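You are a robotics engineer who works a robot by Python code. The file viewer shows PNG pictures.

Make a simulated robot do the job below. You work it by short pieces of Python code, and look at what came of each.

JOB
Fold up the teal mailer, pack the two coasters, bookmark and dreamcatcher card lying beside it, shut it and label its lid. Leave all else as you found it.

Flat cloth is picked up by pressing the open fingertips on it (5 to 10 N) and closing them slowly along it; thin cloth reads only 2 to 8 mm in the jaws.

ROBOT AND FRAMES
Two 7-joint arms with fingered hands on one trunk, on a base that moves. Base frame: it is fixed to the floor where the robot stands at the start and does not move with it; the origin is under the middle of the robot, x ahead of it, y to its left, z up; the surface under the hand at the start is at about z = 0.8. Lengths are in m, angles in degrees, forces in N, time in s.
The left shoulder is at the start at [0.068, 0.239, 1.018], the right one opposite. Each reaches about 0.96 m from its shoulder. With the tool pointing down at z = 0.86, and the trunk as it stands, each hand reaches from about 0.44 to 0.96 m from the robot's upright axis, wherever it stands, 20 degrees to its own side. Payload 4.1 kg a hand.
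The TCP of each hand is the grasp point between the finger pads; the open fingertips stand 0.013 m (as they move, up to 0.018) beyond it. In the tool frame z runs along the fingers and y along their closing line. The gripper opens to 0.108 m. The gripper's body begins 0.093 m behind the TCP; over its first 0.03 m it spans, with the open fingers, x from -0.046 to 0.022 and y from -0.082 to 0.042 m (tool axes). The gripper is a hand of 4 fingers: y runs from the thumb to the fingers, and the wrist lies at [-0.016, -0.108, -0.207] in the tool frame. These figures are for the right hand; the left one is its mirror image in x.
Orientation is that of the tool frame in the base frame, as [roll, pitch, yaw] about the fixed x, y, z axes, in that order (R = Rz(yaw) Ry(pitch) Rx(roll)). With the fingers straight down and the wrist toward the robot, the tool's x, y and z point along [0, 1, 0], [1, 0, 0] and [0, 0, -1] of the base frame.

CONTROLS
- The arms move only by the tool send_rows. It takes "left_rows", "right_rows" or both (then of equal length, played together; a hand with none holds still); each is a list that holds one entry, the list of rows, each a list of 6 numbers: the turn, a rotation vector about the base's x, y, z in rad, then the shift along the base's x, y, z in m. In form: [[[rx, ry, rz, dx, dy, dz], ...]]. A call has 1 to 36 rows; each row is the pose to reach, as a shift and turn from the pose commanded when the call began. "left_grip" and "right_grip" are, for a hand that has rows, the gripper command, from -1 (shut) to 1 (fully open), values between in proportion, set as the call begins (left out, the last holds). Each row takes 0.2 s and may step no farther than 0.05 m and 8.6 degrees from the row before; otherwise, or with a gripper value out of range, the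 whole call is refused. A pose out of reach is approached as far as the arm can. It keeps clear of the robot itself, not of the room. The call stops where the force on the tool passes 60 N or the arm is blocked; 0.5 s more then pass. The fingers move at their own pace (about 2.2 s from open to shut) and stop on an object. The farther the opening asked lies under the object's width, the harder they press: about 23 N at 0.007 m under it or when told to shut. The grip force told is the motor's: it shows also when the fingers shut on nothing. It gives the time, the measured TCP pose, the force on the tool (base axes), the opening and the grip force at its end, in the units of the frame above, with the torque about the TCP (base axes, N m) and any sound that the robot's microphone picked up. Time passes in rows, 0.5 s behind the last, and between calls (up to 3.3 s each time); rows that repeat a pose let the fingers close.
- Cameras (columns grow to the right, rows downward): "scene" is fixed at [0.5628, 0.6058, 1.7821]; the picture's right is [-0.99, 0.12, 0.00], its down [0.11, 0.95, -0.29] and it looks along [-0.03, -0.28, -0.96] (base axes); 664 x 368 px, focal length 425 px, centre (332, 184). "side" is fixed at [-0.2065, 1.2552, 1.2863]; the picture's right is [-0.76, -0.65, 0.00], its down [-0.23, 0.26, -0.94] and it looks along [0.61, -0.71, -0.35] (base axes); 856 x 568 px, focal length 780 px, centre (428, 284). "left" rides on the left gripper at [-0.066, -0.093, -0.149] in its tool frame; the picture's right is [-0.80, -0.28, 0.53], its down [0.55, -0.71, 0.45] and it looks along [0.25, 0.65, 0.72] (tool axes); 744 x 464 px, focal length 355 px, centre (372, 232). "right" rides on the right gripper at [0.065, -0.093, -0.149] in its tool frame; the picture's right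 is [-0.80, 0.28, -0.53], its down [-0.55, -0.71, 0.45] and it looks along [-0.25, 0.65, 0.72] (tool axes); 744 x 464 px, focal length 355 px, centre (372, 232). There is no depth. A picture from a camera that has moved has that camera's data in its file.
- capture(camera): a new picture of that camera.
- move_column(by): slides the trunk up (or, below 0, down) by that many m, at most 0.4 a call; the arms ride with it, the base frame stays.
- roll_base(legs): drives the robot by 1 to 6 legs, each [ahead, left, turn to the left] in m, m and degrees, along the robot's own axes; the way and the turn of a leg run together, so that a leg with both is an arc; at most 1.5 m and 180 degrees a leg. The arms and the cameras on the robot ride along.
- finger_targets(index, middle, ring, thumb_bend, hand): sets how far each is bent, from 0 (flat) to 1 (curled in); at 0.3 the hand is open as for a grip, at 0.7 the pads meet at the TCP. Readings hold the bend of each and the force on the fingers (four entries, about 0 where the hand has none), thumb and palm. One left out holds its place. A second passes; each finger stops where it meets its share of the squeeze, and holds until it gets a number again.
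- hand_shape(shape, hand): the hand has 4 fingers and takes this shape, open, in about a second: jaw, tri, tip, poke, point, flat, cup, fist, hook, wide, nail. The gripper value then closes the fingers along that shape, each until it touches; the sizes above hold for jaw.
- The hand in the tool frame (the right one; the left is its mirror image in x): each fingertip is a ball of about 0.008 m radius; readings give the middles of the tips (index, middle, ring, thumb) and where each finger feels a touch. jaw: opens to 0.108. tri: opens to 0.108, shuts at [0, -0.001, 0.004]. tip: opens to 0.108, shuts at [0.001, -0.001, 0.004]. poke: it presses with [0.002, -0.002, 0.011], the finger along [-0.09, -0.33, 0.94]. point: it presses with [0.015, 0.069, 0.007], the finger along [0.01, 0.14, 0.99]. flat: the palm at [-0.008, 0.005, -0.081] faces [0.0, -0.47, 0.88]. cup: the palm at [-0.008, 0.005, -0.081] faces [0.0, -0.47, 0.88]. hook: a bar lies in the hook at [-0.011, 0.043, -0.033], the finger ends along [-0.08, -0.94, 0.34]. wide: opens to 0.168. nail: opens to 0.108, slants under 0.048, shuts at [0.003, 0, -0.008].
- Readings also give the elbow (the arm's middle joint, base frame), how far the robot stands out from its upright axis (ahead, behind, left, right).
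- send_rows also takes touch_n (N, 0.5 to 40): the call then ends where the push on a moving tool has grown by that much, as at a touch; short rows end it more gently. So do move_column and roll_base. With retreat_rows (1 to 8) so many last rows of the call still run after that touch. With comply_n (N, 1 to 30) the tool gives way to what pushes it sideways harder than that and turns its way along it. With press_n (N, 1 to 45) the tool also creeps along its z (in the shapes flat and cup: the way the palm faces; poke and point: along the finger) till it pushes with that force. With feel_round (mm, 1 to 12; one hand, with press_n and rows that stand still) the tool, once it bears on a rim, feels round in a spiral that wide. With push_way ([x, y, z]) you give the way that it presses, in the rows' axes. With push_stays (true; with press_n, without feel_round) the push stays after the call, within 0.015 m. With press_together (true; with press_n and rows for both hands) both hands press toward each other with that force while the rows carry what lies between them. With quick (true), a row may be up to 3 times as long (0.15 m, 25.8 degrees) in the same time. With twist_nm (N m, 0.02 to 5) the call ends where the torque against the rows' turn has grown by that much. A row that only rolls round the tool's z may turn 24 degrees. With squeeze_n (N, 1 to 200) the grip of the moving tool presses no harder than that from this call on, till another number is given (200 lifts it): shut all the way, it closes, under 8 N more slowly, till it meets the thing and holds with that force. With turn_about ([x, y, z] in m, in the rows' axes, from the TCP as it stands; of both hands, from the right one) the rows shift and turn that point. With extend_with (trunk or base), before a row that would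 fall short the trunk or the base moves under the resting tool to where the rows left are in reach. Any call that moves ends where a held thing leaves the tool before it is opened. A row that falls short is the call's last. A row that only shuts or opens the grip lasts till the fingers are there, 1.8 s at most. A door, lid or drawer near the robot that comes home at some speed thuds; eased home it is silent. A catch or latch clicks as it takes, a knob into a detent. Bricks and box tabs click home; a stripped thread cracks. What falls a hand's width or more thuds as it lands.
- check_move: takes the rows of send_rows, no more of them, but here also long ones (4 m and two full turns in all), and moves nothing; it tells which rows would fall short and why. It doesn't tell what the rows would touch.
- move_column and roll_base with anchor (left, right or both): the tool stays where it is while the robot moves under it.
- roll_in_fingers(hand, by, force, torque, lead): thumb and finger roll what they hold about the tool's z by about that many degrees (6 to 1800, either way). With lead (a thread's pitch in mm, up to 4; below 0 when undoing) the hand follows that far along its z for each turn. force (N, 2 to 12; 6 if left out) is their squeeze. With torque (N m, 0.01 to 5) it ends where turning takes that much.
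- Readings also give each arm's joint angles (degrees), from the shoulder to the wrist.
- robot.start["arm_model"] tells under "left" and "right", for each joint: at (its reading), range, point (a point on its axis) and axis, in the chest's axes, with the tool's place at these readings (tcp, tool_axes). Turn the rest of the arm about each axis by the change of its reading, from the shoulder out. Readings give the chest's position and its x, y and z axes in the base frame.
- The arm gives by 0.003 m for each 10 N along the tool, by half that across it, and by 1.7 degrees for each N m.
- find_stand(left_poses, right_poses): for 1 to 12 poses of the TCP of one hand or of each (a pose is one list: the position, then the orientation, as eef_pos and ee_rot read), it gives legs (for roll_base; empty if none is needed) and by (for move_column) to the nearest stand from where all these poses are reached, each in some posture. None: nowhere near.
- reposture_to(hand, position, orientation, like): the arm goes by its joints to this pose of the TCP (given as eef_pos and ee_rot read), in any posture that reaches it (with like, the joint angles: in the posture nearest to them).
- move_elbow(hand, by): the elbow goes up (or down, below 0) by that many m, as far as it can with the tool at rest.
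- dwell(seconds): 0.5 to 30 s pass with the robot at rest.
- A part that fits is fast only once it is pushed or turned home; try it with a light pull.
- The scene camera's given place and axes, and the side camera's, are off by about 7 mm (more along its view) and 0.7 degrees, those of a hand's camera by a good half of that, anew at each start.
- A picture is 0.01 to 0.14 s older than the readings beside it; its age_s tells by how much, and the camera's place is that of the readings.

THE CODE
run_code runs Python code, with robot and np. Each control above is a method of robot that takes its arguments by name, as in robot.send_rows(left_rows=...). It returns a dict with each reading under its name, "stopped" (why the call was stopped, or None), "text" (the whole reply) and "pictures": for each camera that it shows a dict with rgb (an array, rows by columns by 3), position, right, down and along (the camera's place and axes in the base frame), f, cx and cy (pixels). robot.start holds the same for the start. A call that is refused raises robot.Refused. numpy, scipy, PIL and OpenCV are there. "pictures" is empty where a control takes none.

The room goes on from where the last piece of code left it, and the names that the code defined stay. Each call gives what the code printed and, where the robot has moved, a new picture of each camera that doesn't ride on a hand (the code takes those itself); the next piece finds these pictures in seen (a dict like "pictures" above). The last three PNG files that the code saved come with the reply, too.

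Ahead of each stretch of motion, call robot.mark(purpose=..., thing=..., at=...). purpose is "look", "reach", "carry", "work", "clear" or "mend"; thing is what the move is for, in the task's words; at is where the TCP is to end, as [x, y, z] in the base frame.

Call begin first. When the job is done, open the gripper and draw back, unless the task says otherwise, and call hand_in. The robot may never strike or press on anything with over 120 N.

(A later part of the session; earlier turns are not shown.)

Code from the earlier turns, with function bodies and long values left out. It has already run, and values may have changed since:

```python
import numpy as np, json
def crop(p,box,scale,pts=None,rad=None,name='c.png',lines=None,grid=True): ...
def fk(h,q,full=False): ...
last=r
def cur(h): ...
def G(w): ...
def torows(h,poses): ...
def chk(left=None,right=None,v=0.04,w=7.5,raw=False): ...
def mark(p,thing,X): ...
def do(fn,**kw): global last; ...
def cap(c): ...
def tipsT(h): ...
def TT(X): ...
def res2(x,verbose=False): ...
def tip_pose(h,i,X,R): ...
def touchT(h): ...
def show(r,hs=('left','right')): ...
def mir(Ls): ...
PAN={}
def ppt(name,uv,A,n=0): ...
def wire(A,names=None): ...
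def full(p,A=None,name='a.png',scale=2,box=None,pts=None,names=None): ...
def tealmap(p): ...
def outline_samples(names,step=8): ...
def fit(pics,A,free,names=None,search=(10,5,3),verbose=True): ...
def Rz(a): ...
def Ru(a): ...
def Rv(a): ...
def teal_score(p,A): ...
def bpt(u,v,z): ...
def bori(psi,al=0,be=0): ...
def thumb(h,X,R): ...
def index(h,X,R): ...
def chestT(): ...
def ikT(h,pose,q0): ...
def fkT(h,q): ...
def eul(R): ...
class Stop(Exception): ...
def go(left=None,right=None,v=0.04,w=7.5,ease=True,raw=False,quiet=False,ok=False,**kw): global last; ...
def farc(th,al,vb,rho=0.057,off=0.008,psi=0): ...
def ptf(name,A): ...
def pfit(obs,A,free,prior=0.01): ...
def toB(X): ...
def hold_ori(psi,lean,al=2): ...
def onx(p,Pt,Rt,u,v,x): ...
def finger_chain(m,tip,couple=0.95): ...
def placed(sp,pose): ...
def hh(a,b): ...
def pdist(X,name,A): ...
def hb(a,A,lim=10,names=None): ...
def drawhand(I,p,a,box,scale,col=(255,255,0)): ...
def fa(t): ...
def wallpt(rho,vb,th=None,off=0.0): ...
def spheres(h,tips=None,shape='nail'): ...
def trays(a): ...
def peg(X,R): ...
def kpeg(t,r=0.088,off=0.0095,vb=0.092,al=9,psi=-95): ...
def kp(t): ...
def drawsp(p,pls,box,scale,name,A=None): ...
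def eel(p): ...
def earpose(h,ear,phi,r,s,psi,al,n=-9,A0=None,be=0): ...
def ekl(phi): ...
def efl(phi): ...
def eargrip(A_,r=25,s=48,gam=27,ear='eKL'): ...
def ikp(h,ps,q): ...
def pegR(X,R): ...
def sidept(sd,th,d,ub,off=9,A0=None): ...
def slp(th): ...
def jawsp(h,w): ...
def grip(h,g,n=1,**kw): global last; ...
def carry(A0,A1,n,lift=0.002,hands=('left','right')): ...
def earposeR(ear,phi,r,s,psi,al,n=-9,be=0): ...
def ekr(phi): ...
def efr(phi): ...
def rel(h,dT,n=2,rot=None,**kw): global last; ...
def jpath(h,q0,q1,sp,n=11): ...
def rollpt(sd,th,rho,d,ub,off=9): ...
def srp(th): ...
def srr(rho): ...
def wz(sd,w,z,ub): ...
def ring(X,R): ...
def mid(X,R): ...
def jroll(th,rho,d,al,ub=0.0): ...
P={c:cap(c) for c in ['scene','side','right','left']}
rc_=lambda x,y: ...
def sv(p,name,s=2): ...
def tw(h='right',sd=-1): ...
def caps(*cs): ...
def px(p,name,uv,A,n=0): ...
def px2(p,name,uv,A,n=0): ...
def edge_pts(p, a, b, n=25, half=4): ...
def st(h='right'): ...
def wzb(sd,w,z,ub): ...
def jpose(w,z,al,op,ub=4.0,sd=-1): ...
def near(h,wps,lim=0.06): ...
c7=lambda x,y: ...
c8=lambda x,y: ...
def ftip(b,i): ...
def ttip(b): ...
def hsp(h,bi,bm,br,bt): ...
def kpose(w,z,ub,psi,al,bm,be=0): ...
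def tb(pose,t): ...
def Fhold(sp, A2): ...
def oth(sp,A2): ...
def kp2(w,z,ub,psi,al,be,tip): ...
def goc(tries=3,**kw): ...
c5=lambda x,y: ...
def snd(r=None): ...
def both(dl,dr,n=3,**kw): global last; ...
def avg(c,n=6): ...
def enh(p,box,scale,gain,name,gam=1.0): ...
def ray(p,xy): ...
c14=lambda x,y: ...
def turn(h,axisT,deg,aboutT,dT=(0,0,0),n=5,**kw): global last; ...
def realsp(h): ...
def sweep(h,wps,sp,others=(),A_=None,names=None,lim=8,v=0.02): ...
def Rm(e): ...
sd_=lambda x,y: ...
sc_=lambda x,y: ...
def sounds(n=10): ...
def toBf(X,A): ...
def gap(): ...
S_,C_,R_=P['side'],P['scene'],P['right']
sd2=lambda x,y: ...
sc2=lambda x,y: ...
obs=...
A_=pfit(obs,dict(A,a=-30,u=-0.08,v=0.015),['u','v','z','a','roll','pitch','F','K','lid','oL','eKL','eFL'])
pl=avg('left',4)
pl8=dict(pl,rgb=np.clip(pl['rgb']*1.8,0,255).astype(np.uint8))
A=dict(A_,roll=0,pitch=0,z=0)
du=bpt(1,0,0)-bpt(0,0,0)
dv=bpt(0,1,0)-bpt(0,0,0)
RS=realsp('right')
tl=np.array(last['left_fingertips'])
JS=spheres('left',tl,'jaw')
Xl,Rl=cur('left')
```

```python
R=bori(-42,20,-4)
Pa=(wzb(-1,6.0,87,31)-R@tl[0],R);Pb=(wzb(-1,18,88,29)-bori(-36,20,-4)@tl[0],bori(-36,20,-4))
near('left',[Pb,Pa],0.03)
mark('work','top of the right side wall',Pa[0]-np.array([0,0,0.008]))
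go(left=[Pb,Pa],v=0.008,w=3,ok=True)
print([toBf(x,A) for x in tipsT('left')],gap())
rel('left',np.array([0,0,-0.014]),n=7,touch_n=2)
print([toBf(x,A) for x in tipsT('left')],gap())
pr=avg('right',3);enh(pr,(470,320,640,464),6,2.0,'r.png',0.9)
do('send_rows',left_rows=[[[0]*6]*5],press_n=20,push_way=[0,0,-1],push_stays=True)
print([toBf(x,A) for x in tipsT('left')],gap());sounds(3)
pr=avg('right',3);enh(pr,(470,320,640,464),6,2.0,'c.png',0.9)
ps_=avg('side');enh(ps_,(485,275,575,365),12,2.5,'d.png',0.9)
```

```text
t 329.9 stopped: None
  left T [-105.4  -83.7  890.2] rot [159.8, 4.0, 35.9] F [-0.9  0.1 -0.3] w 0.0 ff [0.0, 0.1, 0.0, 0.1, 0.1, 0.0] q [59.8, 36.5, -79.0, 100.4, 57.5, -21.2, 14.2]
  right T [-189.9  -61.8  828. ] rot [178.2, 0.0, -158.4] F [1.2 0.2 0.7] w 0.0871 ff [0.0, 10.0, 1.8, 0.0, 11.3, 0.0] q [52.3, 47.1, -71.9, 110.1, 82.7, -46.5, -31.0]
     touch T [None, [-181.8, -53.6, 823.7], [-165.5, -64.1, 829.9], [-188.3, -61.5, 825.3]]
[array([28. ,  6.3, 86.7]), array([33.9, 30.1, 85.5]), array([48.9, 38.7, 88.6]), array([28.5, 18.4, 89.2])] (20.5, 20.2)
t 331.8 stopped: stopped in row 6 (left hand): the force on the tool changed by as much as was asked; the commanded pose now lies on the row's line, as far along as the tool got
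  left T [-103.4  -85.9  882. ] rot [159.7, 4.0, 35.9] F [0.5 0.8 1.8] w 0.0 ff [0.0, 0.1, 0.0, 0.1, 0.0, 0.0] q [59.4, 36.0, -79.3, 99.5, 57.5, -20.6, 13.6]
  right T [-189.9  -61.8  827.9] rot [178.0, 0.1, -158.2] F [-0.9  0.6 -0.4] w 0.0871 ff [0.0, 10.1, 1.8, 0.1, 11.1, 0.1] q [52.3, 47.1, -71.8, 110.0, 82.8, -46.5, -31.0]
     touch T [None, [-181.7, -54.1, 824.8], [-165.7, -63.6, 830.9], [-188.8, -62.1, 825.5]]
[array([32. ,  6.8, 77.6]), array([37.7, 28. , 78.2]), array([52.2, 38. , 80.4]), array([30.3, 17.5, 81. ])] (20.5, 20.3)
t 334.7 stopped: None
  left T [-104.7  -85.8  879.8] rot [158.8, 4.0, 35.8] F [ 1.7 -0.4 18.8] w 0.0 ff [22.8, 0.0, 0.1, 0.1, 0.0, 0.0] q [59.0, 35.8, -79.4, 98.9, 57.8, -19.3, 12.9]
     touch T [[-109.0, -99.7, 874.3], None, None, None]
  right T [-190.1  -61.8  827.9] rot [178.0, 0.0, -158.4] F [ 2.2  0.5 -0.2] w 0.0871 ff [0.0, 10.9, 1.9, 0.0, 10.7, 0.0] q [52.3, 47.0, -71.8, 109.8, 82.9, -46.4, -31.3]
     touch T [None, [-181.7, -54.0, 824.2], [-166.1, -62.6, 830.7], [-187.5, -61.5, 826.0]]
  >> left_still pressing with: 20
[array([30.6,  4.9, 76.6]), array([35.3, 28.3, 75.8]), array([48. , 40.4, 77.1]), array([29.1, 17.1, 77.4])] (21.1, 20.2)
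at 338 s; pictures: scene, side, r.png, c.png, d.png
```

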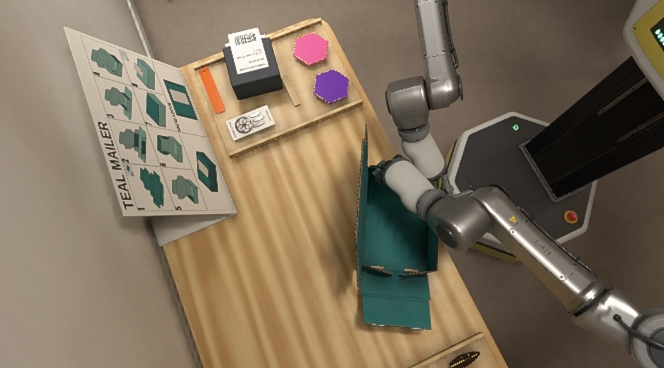

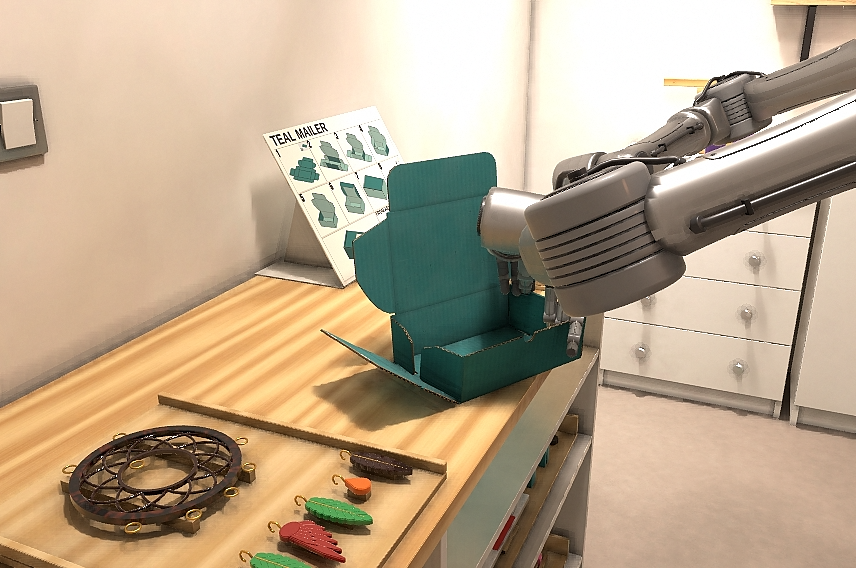

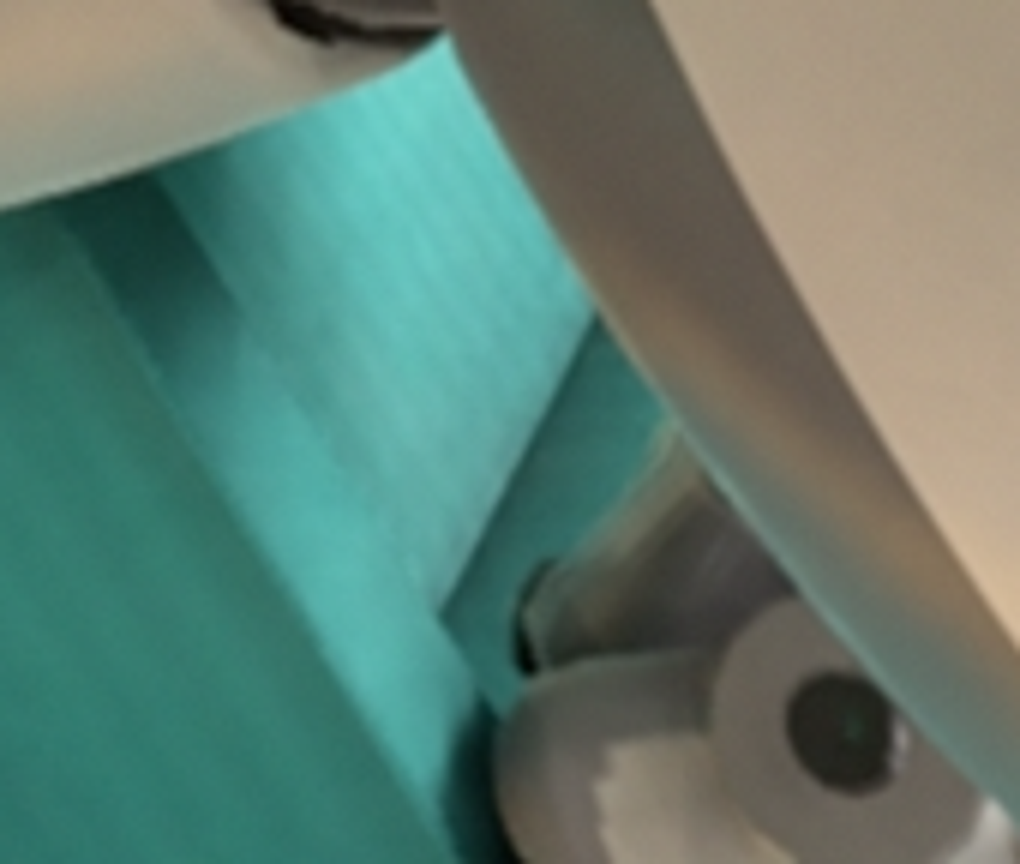

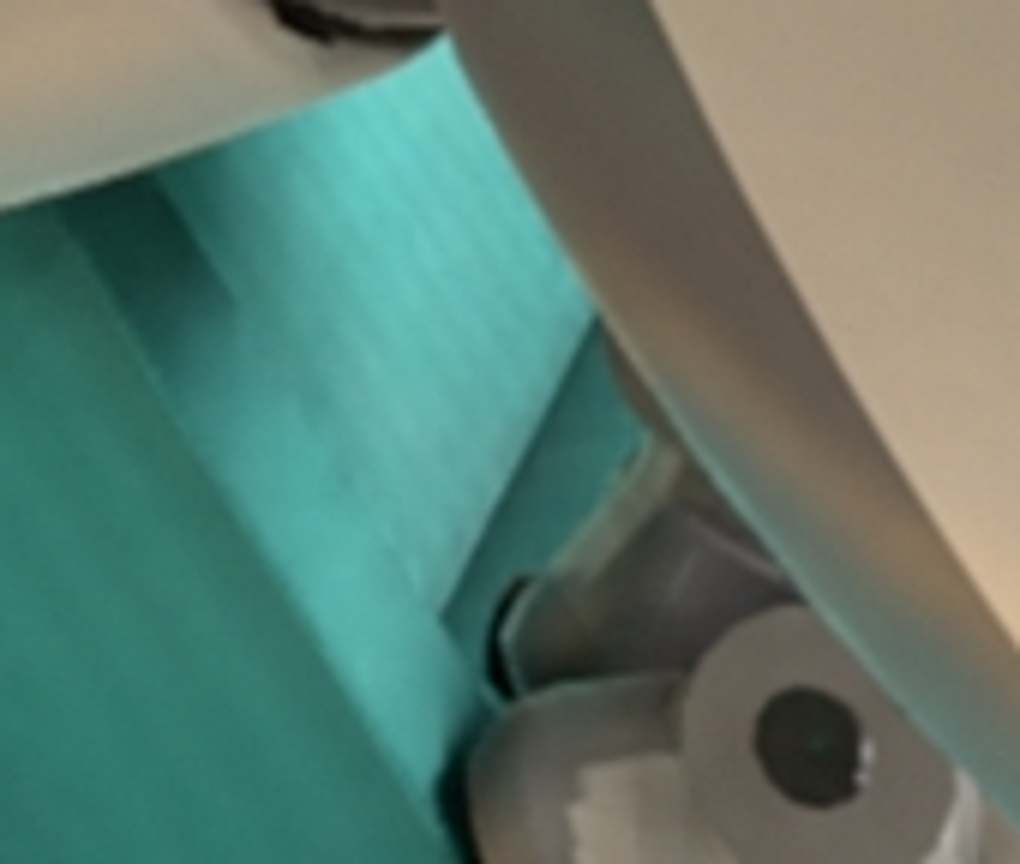

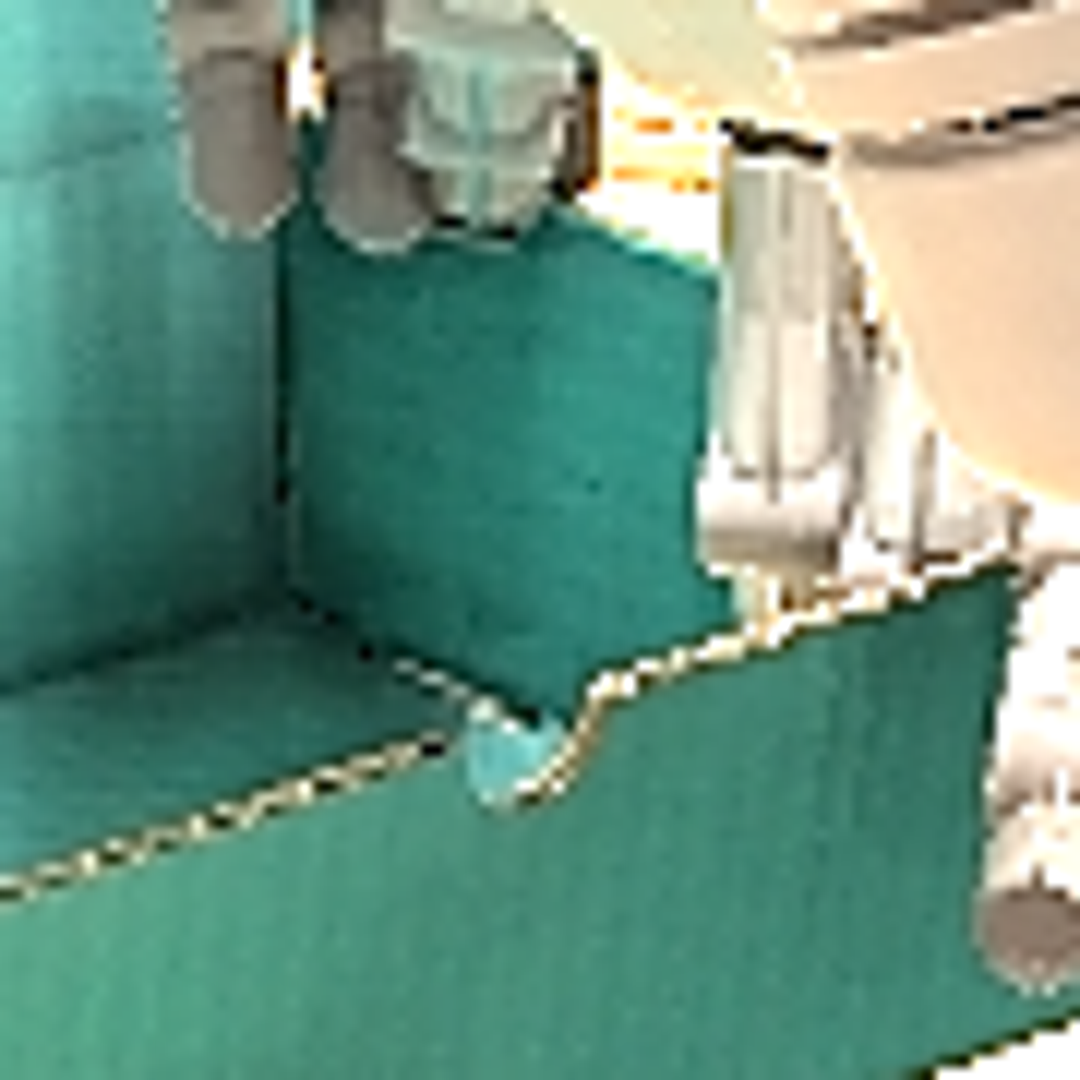

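```python
mark('clear','right side wall',cur('right')[0])
do('finger_targets',middle=0.68,ring=0.68,thumb_bend=0.58,hand='right')
st();sounds(1)
tp=tipsT('right');c=tp[1]
turn('right',(0,0,-1),13,c,dT=0.007*dv+0.001*du+np.array([0,0,0.006]),n=4)
print([toBf(x,A) for x in tipsT('right')],last['right_finger forces']);sounds(1)
ps_=avg('side');enh(ps_,(485,275,575,365),12,2.5,'d.png',0.9)
pr=avg('right',3);enh(pr,(290,150,700,464),3,1.5,'r.png',0.9)
```

```text
t 340.9 stopped: None
  left T [-105.7  -86.4  880.4] rot [158.7, 4.1, 35.9] F [-1.2  0.3 20.6] w 0.0 ff [23.5, 0.0, 0.0, 0.1, 0.0, 0.1] q [59.0, 35.8, -79.5, 98.9, 58.0, -19.1, 12.8]
     touch T [[-109.6, -100.4, 874.3], None, None, None]
  right T [-188.8  -61.5  826.8] rot [178.1, 0.1, -158.5] F [ 2.2  0.4 -1. ] w 0.1115 ff [0.0, 3.0, 0.1, 0.0, 0.0, 0.1] q [52.4, 46.9, -71.8, 109.5, 83.1, -46.5, -31.4]
     touch T [None, [-192.3, -15.7, 860.5], None, None]
  >> left_still pressing with: 20
ff [0.0, 3.0, 0.1, 0.0, 0.0, 0.1] F [2.0, 1.0, -1.0] w 0.1115 [[np.float64(-118.0), np.float64(-39.7), np.float64(47.7)], [np.float64(-54.1), np.float64(-97.9), np.float64(22.0)], [np.float64(-38.5), np.float64(-89.5), np.float64(26.6)], [np.float64(-38.2), np.float64(-134.7), np.float64(21.3)]]
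t 342.5 stopped: None
  left T [-105.7  -86.3  880.3] rot [158.7, 4.1, 35.9] F [-0.4 -0.4 20.9] w 0.0 ff [22.8, 0.0, 0.0, 0.1, 0.0, 0.0] q [59.0, 35.8, -79.5, 98.9, 58.0, -19.1, 12.7]
     touch T [[-109.7, -100.5, 874.1], None, None, None]
  right T [-187.8  -56.   832.7] rot [178.0, 0.1, -171.5] F [ 0.1  0.6 -0.5] w 0.1109 ff [0.1, 0.0, 0.1, 0.1, 0.0, 0.0] q [48.6, 47.0, -70.6, 113.8, 66.3, -44.9, -9.6]
  >> left_still pressing with: 20
[array([-101.7,   92.5,   54.2]), array([-51.4,  20.3,  28. ]), array([-35.5,  24.5,  32.5]), array([-46.3, -17.8,  27.5])] [0.1, 0.0, 0.1, 0.1, 0.0, 0.0]
at 347 s; pictures: scene, side, d.png, r.png
```

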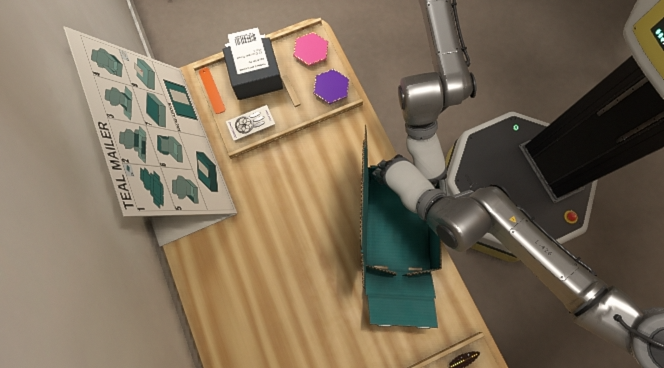

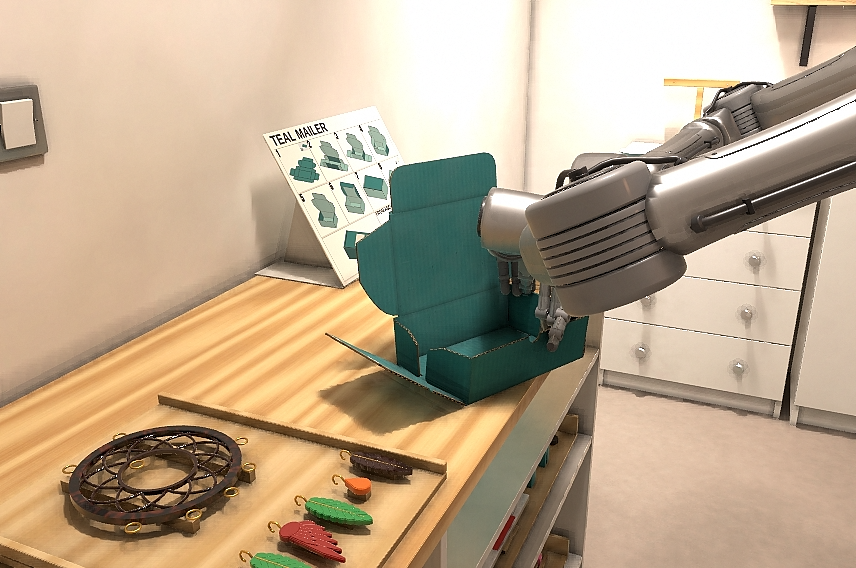

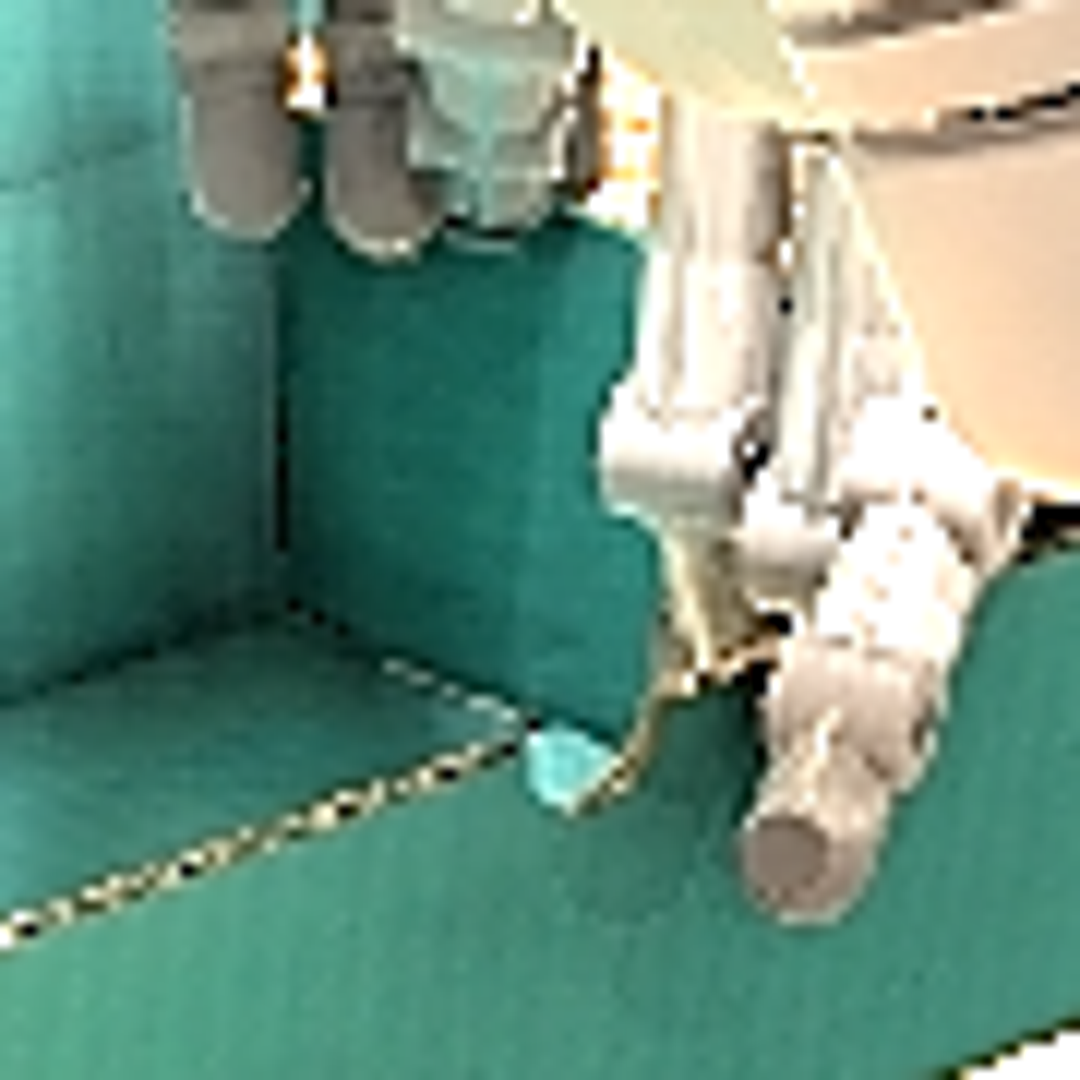

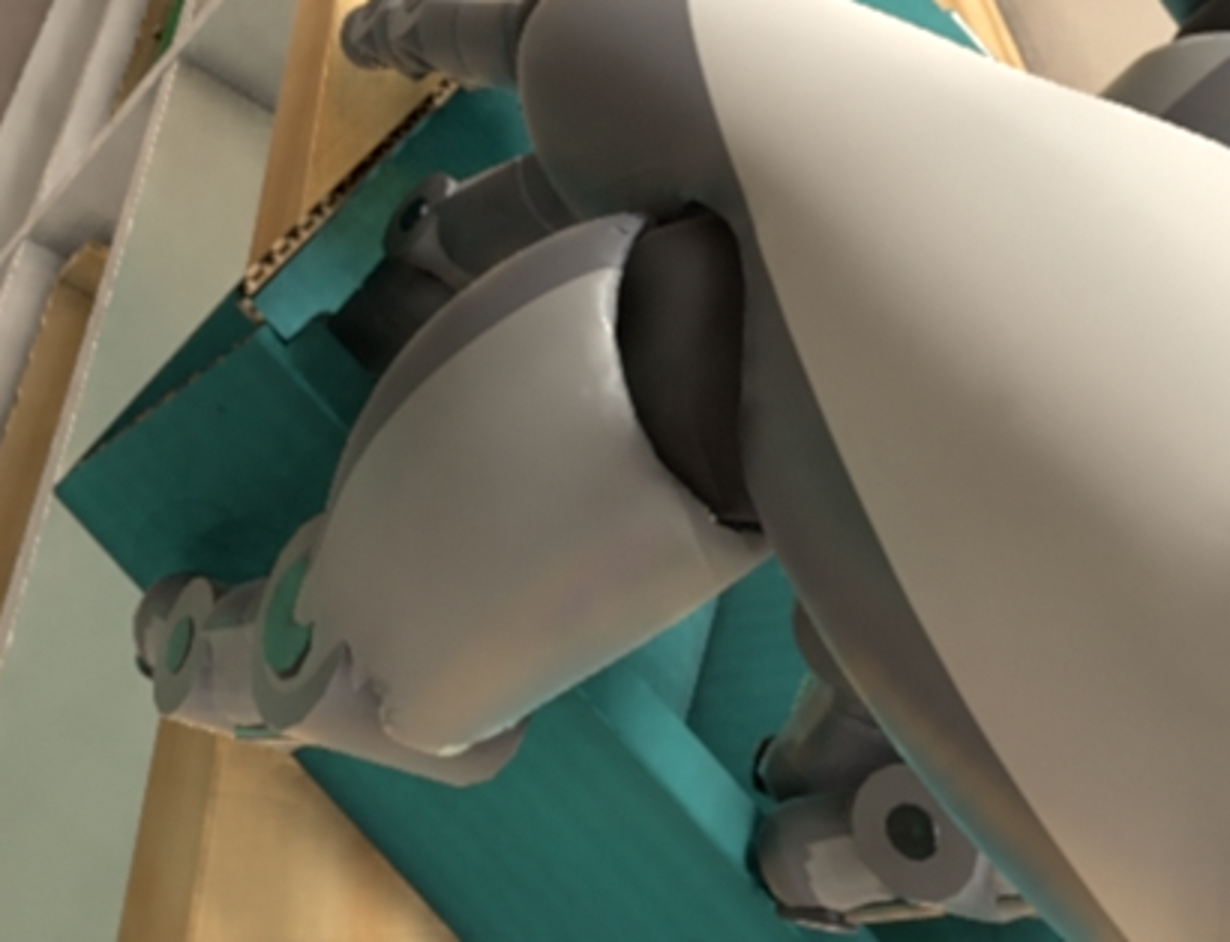

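```python
import inspect
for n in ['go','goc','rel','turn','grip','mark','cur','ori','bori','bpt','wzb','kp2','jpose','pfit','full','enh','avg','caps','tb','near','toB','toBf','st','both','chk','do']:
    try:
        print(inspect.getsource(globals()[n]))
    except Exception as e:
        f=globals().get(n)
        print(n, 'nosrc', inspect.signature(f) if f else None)
print(A)
caps('scene','side','left','right')
sv(P['scene'],'a.png',2); sv(P['side'],'b.png',1.5); sv(P['right'],'c.png',1.5)
```

```text
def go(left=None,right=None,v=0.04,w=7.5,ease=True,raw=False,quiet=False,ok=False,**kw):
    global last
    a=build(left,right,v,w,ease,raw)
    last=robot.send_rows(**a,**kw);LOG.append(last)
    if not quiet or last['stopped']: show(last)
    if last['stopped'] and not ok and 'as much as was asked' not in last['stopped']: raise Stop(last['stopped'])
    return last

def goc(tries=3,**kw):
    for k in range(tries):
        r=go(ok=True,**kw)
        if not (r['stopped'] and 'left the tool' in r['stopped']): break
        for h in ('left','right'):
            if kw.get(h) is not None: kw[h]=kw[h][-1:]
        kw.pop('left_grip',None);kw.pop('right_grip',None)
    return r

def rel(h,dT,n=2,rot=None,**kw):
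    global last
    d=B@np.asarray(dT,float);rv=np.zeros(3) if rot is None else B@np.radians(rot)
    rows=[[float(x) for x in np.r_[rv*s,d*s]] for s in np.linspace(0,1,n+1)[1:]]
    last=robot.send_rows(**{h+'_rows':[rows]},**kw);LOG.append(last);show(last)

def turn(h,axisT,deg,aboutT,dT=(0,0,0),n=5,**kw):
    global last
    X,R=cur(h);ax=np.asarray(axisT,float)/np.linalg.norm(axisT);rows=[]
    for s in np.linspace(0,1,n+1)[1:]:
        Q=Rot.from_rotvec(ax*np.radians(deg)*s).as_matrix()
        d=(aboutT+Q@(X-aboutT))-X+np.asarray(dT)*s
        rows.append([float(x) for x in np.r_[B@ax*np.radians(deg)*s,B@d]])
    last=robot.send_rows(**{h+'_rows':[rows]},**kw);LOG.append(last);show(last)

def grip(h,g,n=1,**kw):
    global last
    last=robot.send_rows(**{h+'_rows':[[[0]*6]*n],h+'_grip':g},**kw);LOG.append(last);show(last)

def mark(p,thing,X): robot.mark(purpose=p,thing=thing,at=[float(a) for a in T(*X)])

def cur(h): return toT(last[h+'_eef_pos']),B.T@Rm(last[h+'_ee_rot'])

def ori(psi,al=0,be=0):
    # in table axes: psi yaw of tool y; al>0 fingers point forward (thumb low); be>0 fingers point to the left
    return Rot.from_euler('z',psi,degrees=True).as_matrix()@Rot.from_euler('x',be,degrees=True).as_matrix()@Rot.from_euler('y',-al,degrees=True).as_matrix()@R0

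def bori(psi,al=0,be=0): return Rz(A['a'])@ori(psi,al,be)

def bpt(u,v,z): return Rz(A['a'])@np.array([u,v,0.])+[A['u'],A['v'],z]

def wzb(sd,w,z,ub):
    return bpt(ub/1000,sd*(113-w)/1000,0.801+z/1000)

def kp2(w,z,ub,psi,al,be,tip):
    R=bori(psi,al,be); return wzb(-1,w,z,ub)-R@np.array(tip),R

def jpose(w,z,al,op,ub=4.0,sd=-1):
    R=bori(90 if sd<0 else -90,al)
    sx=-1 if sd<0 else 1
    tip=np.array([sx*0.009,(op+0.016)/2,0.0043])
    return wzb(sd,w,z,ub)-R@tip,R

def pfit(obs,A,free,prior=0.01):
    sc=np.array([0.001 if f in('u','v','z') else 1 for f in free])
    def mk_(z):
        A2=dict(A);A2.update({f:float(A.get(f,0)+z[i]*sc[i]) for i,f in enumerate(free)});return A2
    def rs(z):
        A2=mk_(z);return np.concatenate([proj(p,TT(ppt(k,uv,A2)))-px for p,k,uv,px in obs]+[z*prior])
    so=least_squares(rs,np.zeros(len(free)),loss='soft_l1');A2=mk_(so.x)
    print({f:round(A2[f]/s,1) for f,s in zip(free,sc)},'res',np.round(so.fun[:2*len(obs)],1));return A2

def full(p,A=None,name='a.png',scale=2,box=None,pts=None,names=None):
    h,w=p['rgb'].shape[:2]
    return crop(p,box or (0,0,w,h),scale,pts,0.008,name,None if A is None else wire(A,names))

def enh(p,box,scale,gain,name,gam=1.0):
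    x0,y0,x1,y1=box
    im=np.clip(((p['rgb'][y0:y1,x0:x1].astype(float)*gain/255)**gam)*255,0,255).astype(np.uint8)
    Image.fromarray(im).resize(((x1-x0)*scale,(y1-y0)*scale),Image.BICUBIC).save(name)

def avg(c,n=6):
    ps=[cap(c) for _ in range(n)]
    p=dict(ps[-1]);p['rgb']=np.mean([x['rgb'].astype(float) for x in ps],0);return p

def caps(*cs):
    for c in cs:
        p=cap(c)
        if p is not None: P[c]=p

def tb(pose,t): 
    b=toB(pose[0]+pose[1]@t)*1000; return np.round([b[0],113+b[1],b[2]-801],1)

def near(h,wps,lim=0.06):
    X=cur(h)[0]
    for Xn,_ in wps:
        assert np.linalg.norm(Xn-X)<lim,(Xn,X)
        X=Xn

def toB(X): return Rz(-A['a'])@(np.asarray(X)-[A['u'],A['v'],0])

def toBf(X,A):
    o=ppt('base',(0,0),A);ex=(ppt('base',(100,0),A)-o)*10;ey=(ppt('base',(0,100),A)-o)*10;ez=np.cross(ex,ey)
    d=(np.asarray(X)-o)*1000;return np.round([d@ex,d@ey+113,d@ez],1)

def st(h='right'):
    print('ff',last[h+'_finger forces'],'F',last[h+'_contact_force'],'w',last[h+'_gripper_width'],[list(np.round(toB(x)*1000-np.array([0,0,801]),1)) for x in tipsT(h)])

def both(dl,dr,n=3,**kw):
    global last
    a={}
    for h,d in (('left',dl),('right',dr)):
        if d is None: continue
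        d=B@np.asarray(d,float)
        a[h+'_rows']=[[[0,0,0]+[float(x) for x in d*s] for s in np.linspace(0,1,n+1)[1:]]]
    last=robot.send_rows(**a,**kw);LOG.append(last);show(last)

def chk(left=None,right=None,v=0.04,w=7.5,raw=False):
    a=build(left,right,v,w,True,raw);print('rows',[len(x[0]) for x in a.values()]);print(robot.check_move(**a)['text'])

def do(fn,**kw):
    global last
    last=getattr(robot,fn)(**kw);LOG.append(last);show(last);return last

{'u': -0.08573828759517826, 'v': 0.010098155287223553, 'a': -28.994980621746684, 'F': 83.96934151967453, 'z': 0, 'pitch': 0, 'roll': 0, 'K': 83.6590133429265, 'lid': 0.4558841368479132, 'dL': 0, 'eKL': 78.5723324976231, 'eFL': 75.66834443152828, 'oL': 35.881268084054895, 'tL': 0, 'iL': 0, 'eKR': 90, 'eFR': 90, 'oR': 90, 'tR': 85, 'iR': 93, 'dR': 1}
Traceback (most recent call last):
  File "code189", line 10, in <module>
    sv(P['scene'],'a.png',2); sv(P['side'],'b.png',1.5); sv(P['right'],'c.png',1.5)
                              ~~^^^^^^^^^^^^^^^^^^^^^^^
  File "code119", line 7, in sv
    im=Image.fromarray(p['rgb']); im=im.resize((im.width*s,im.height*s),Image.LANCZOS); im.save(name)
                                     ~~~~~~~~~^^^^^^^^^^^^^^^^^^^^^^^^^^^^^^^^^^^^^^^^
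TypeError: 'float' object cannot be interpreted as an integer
at 350 s; pictures: a.png
```

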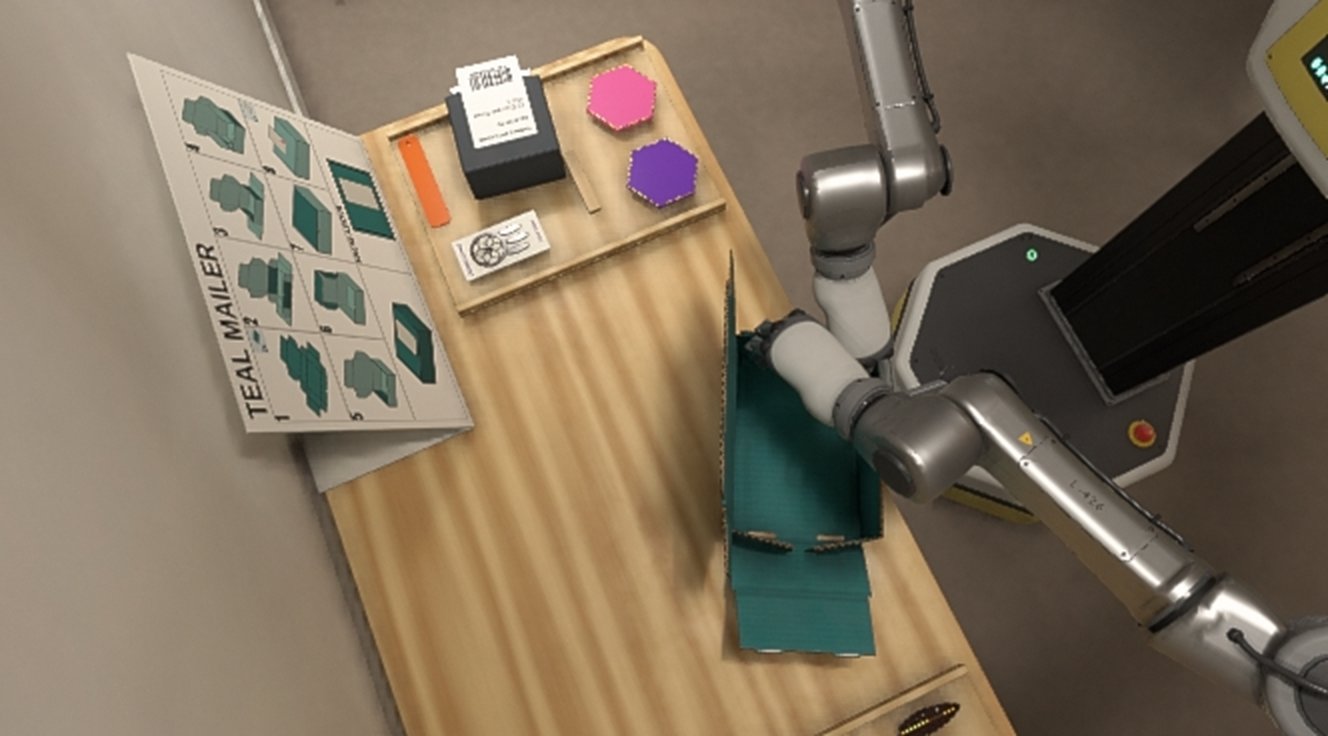

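```python
print(PAN)
sv(P['left'],'a.png',2); sv(P['side'],'b.png',2); sv(P['right'],'c.png',2)
```

```text
{'base': (None, None, [(-74, -113), (74, -113), (74, 113), (-74, 113)]), 'F': ('base', ((-74, 0), (0, 1)), [(-74, -110.5), (-142.5, -110.5), (-142.5, -11), (-135, -8), (-132, 0), (-135, 8), (-142.5, 11), (-142.5, 110.5), (-74, 110.5)]), 'K': ('base', ((74, 0), (0, -1)), [(74, -110.5), (142.5, -110.5), (142.5, 110.5), (74, 110.5)]), 'lid': ('K', ((142.5, 0), (0, -1)), [(142.5, -102.5), (287, -102.5), (287, 102.5), (142.5, 102.5)]), 'tuck': ('lid', ((287, 0), (0, -1)), [(287, -97.5), (331, -97.5), (343, -92), (349, -80), (349, 80), (343, 92), (331, 97.5), (287, 97.5)]), 'eKL': ('K', ((0, 110.5), (1, 0)), [(77, 110.5), (77, 175), (81, 180), (124, 180), (137, 155), (140, 110.5)]), 'eFL': ('F', ((0, 110.5), (1, 0)), [(-77, 110.5), (-77, 175), (-81, 180), (-124, 180), (-137, 155), (-140, 110.5)]), 'dL': ('lid', ((0, 102.5), (1, 0)), [(145, 102.5), (148, 116), (158, 131), (180, 147), (208, 162), (259, 162), (280, 102.5)]), 'oL': ('base', ((0, 113), (1, 0)), [(-74, 113), (-74, 183), (74, 183), (74, 113)]), 'tL': ('oL', ((0, 183), (1, 0)), [(-70.5, 183), (-70.5, 190), (70.5, 190), (70.5, 183)]), 'iL': ('tL', ((0, 190), (1, 0)), [(-70.5, 190), (-67.5, 256.5), (-52, 256.5), (-50, 259), (-26, 259), (-24, 256.5), (24, 256.5), (26, 259), (50, 259), (52, 256.5), (67.5, 256.5), (70.5, 190)]), 'eKR': ('K', ((0, -110.5), (-1, 0)), [(77, -110.5), (77, -175), (81, -180), (124, -180), (137, -155), (140, -110.5)]), 'eFR': ('F', ((0, -110.5), (-1, 0)), [(-77, -110.5), (-77, -175), (-81, -180), (-124, -180), (-137, -155), (-140, -110.5)]), 'dR': ('lid', ((0, -102.5), (-1, 0)), [(145, -102.5), (148, -116), (158, -131), (180, -147), (208, -162), (259, -162), (280, -102.5)]), 'oR': ('base',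 ((0, -113), (-1, 0)), [(-74, -113), (-74, -183), (74, -183), (74, -113)]), 'tR': ('oR', ((0, -183), (-1, 0)), [(-70.5, -183), (-70.5, -190), (70.5, -190), (70.5, -183)]), 'iR': ('tR', ((0, -190), (-1, 0)), [(-70.5, -190), (-67.5, -256.5), (-52, -256.5), (-50, -259), (-26, -259), (-24, -256.5), (24, -256.5), (26, -259), (50, -259), (52, -256.5), (67.5, -256.5), (70.5, -190)])}
at 350 s; pictures: a.png, b.png, c.png
```

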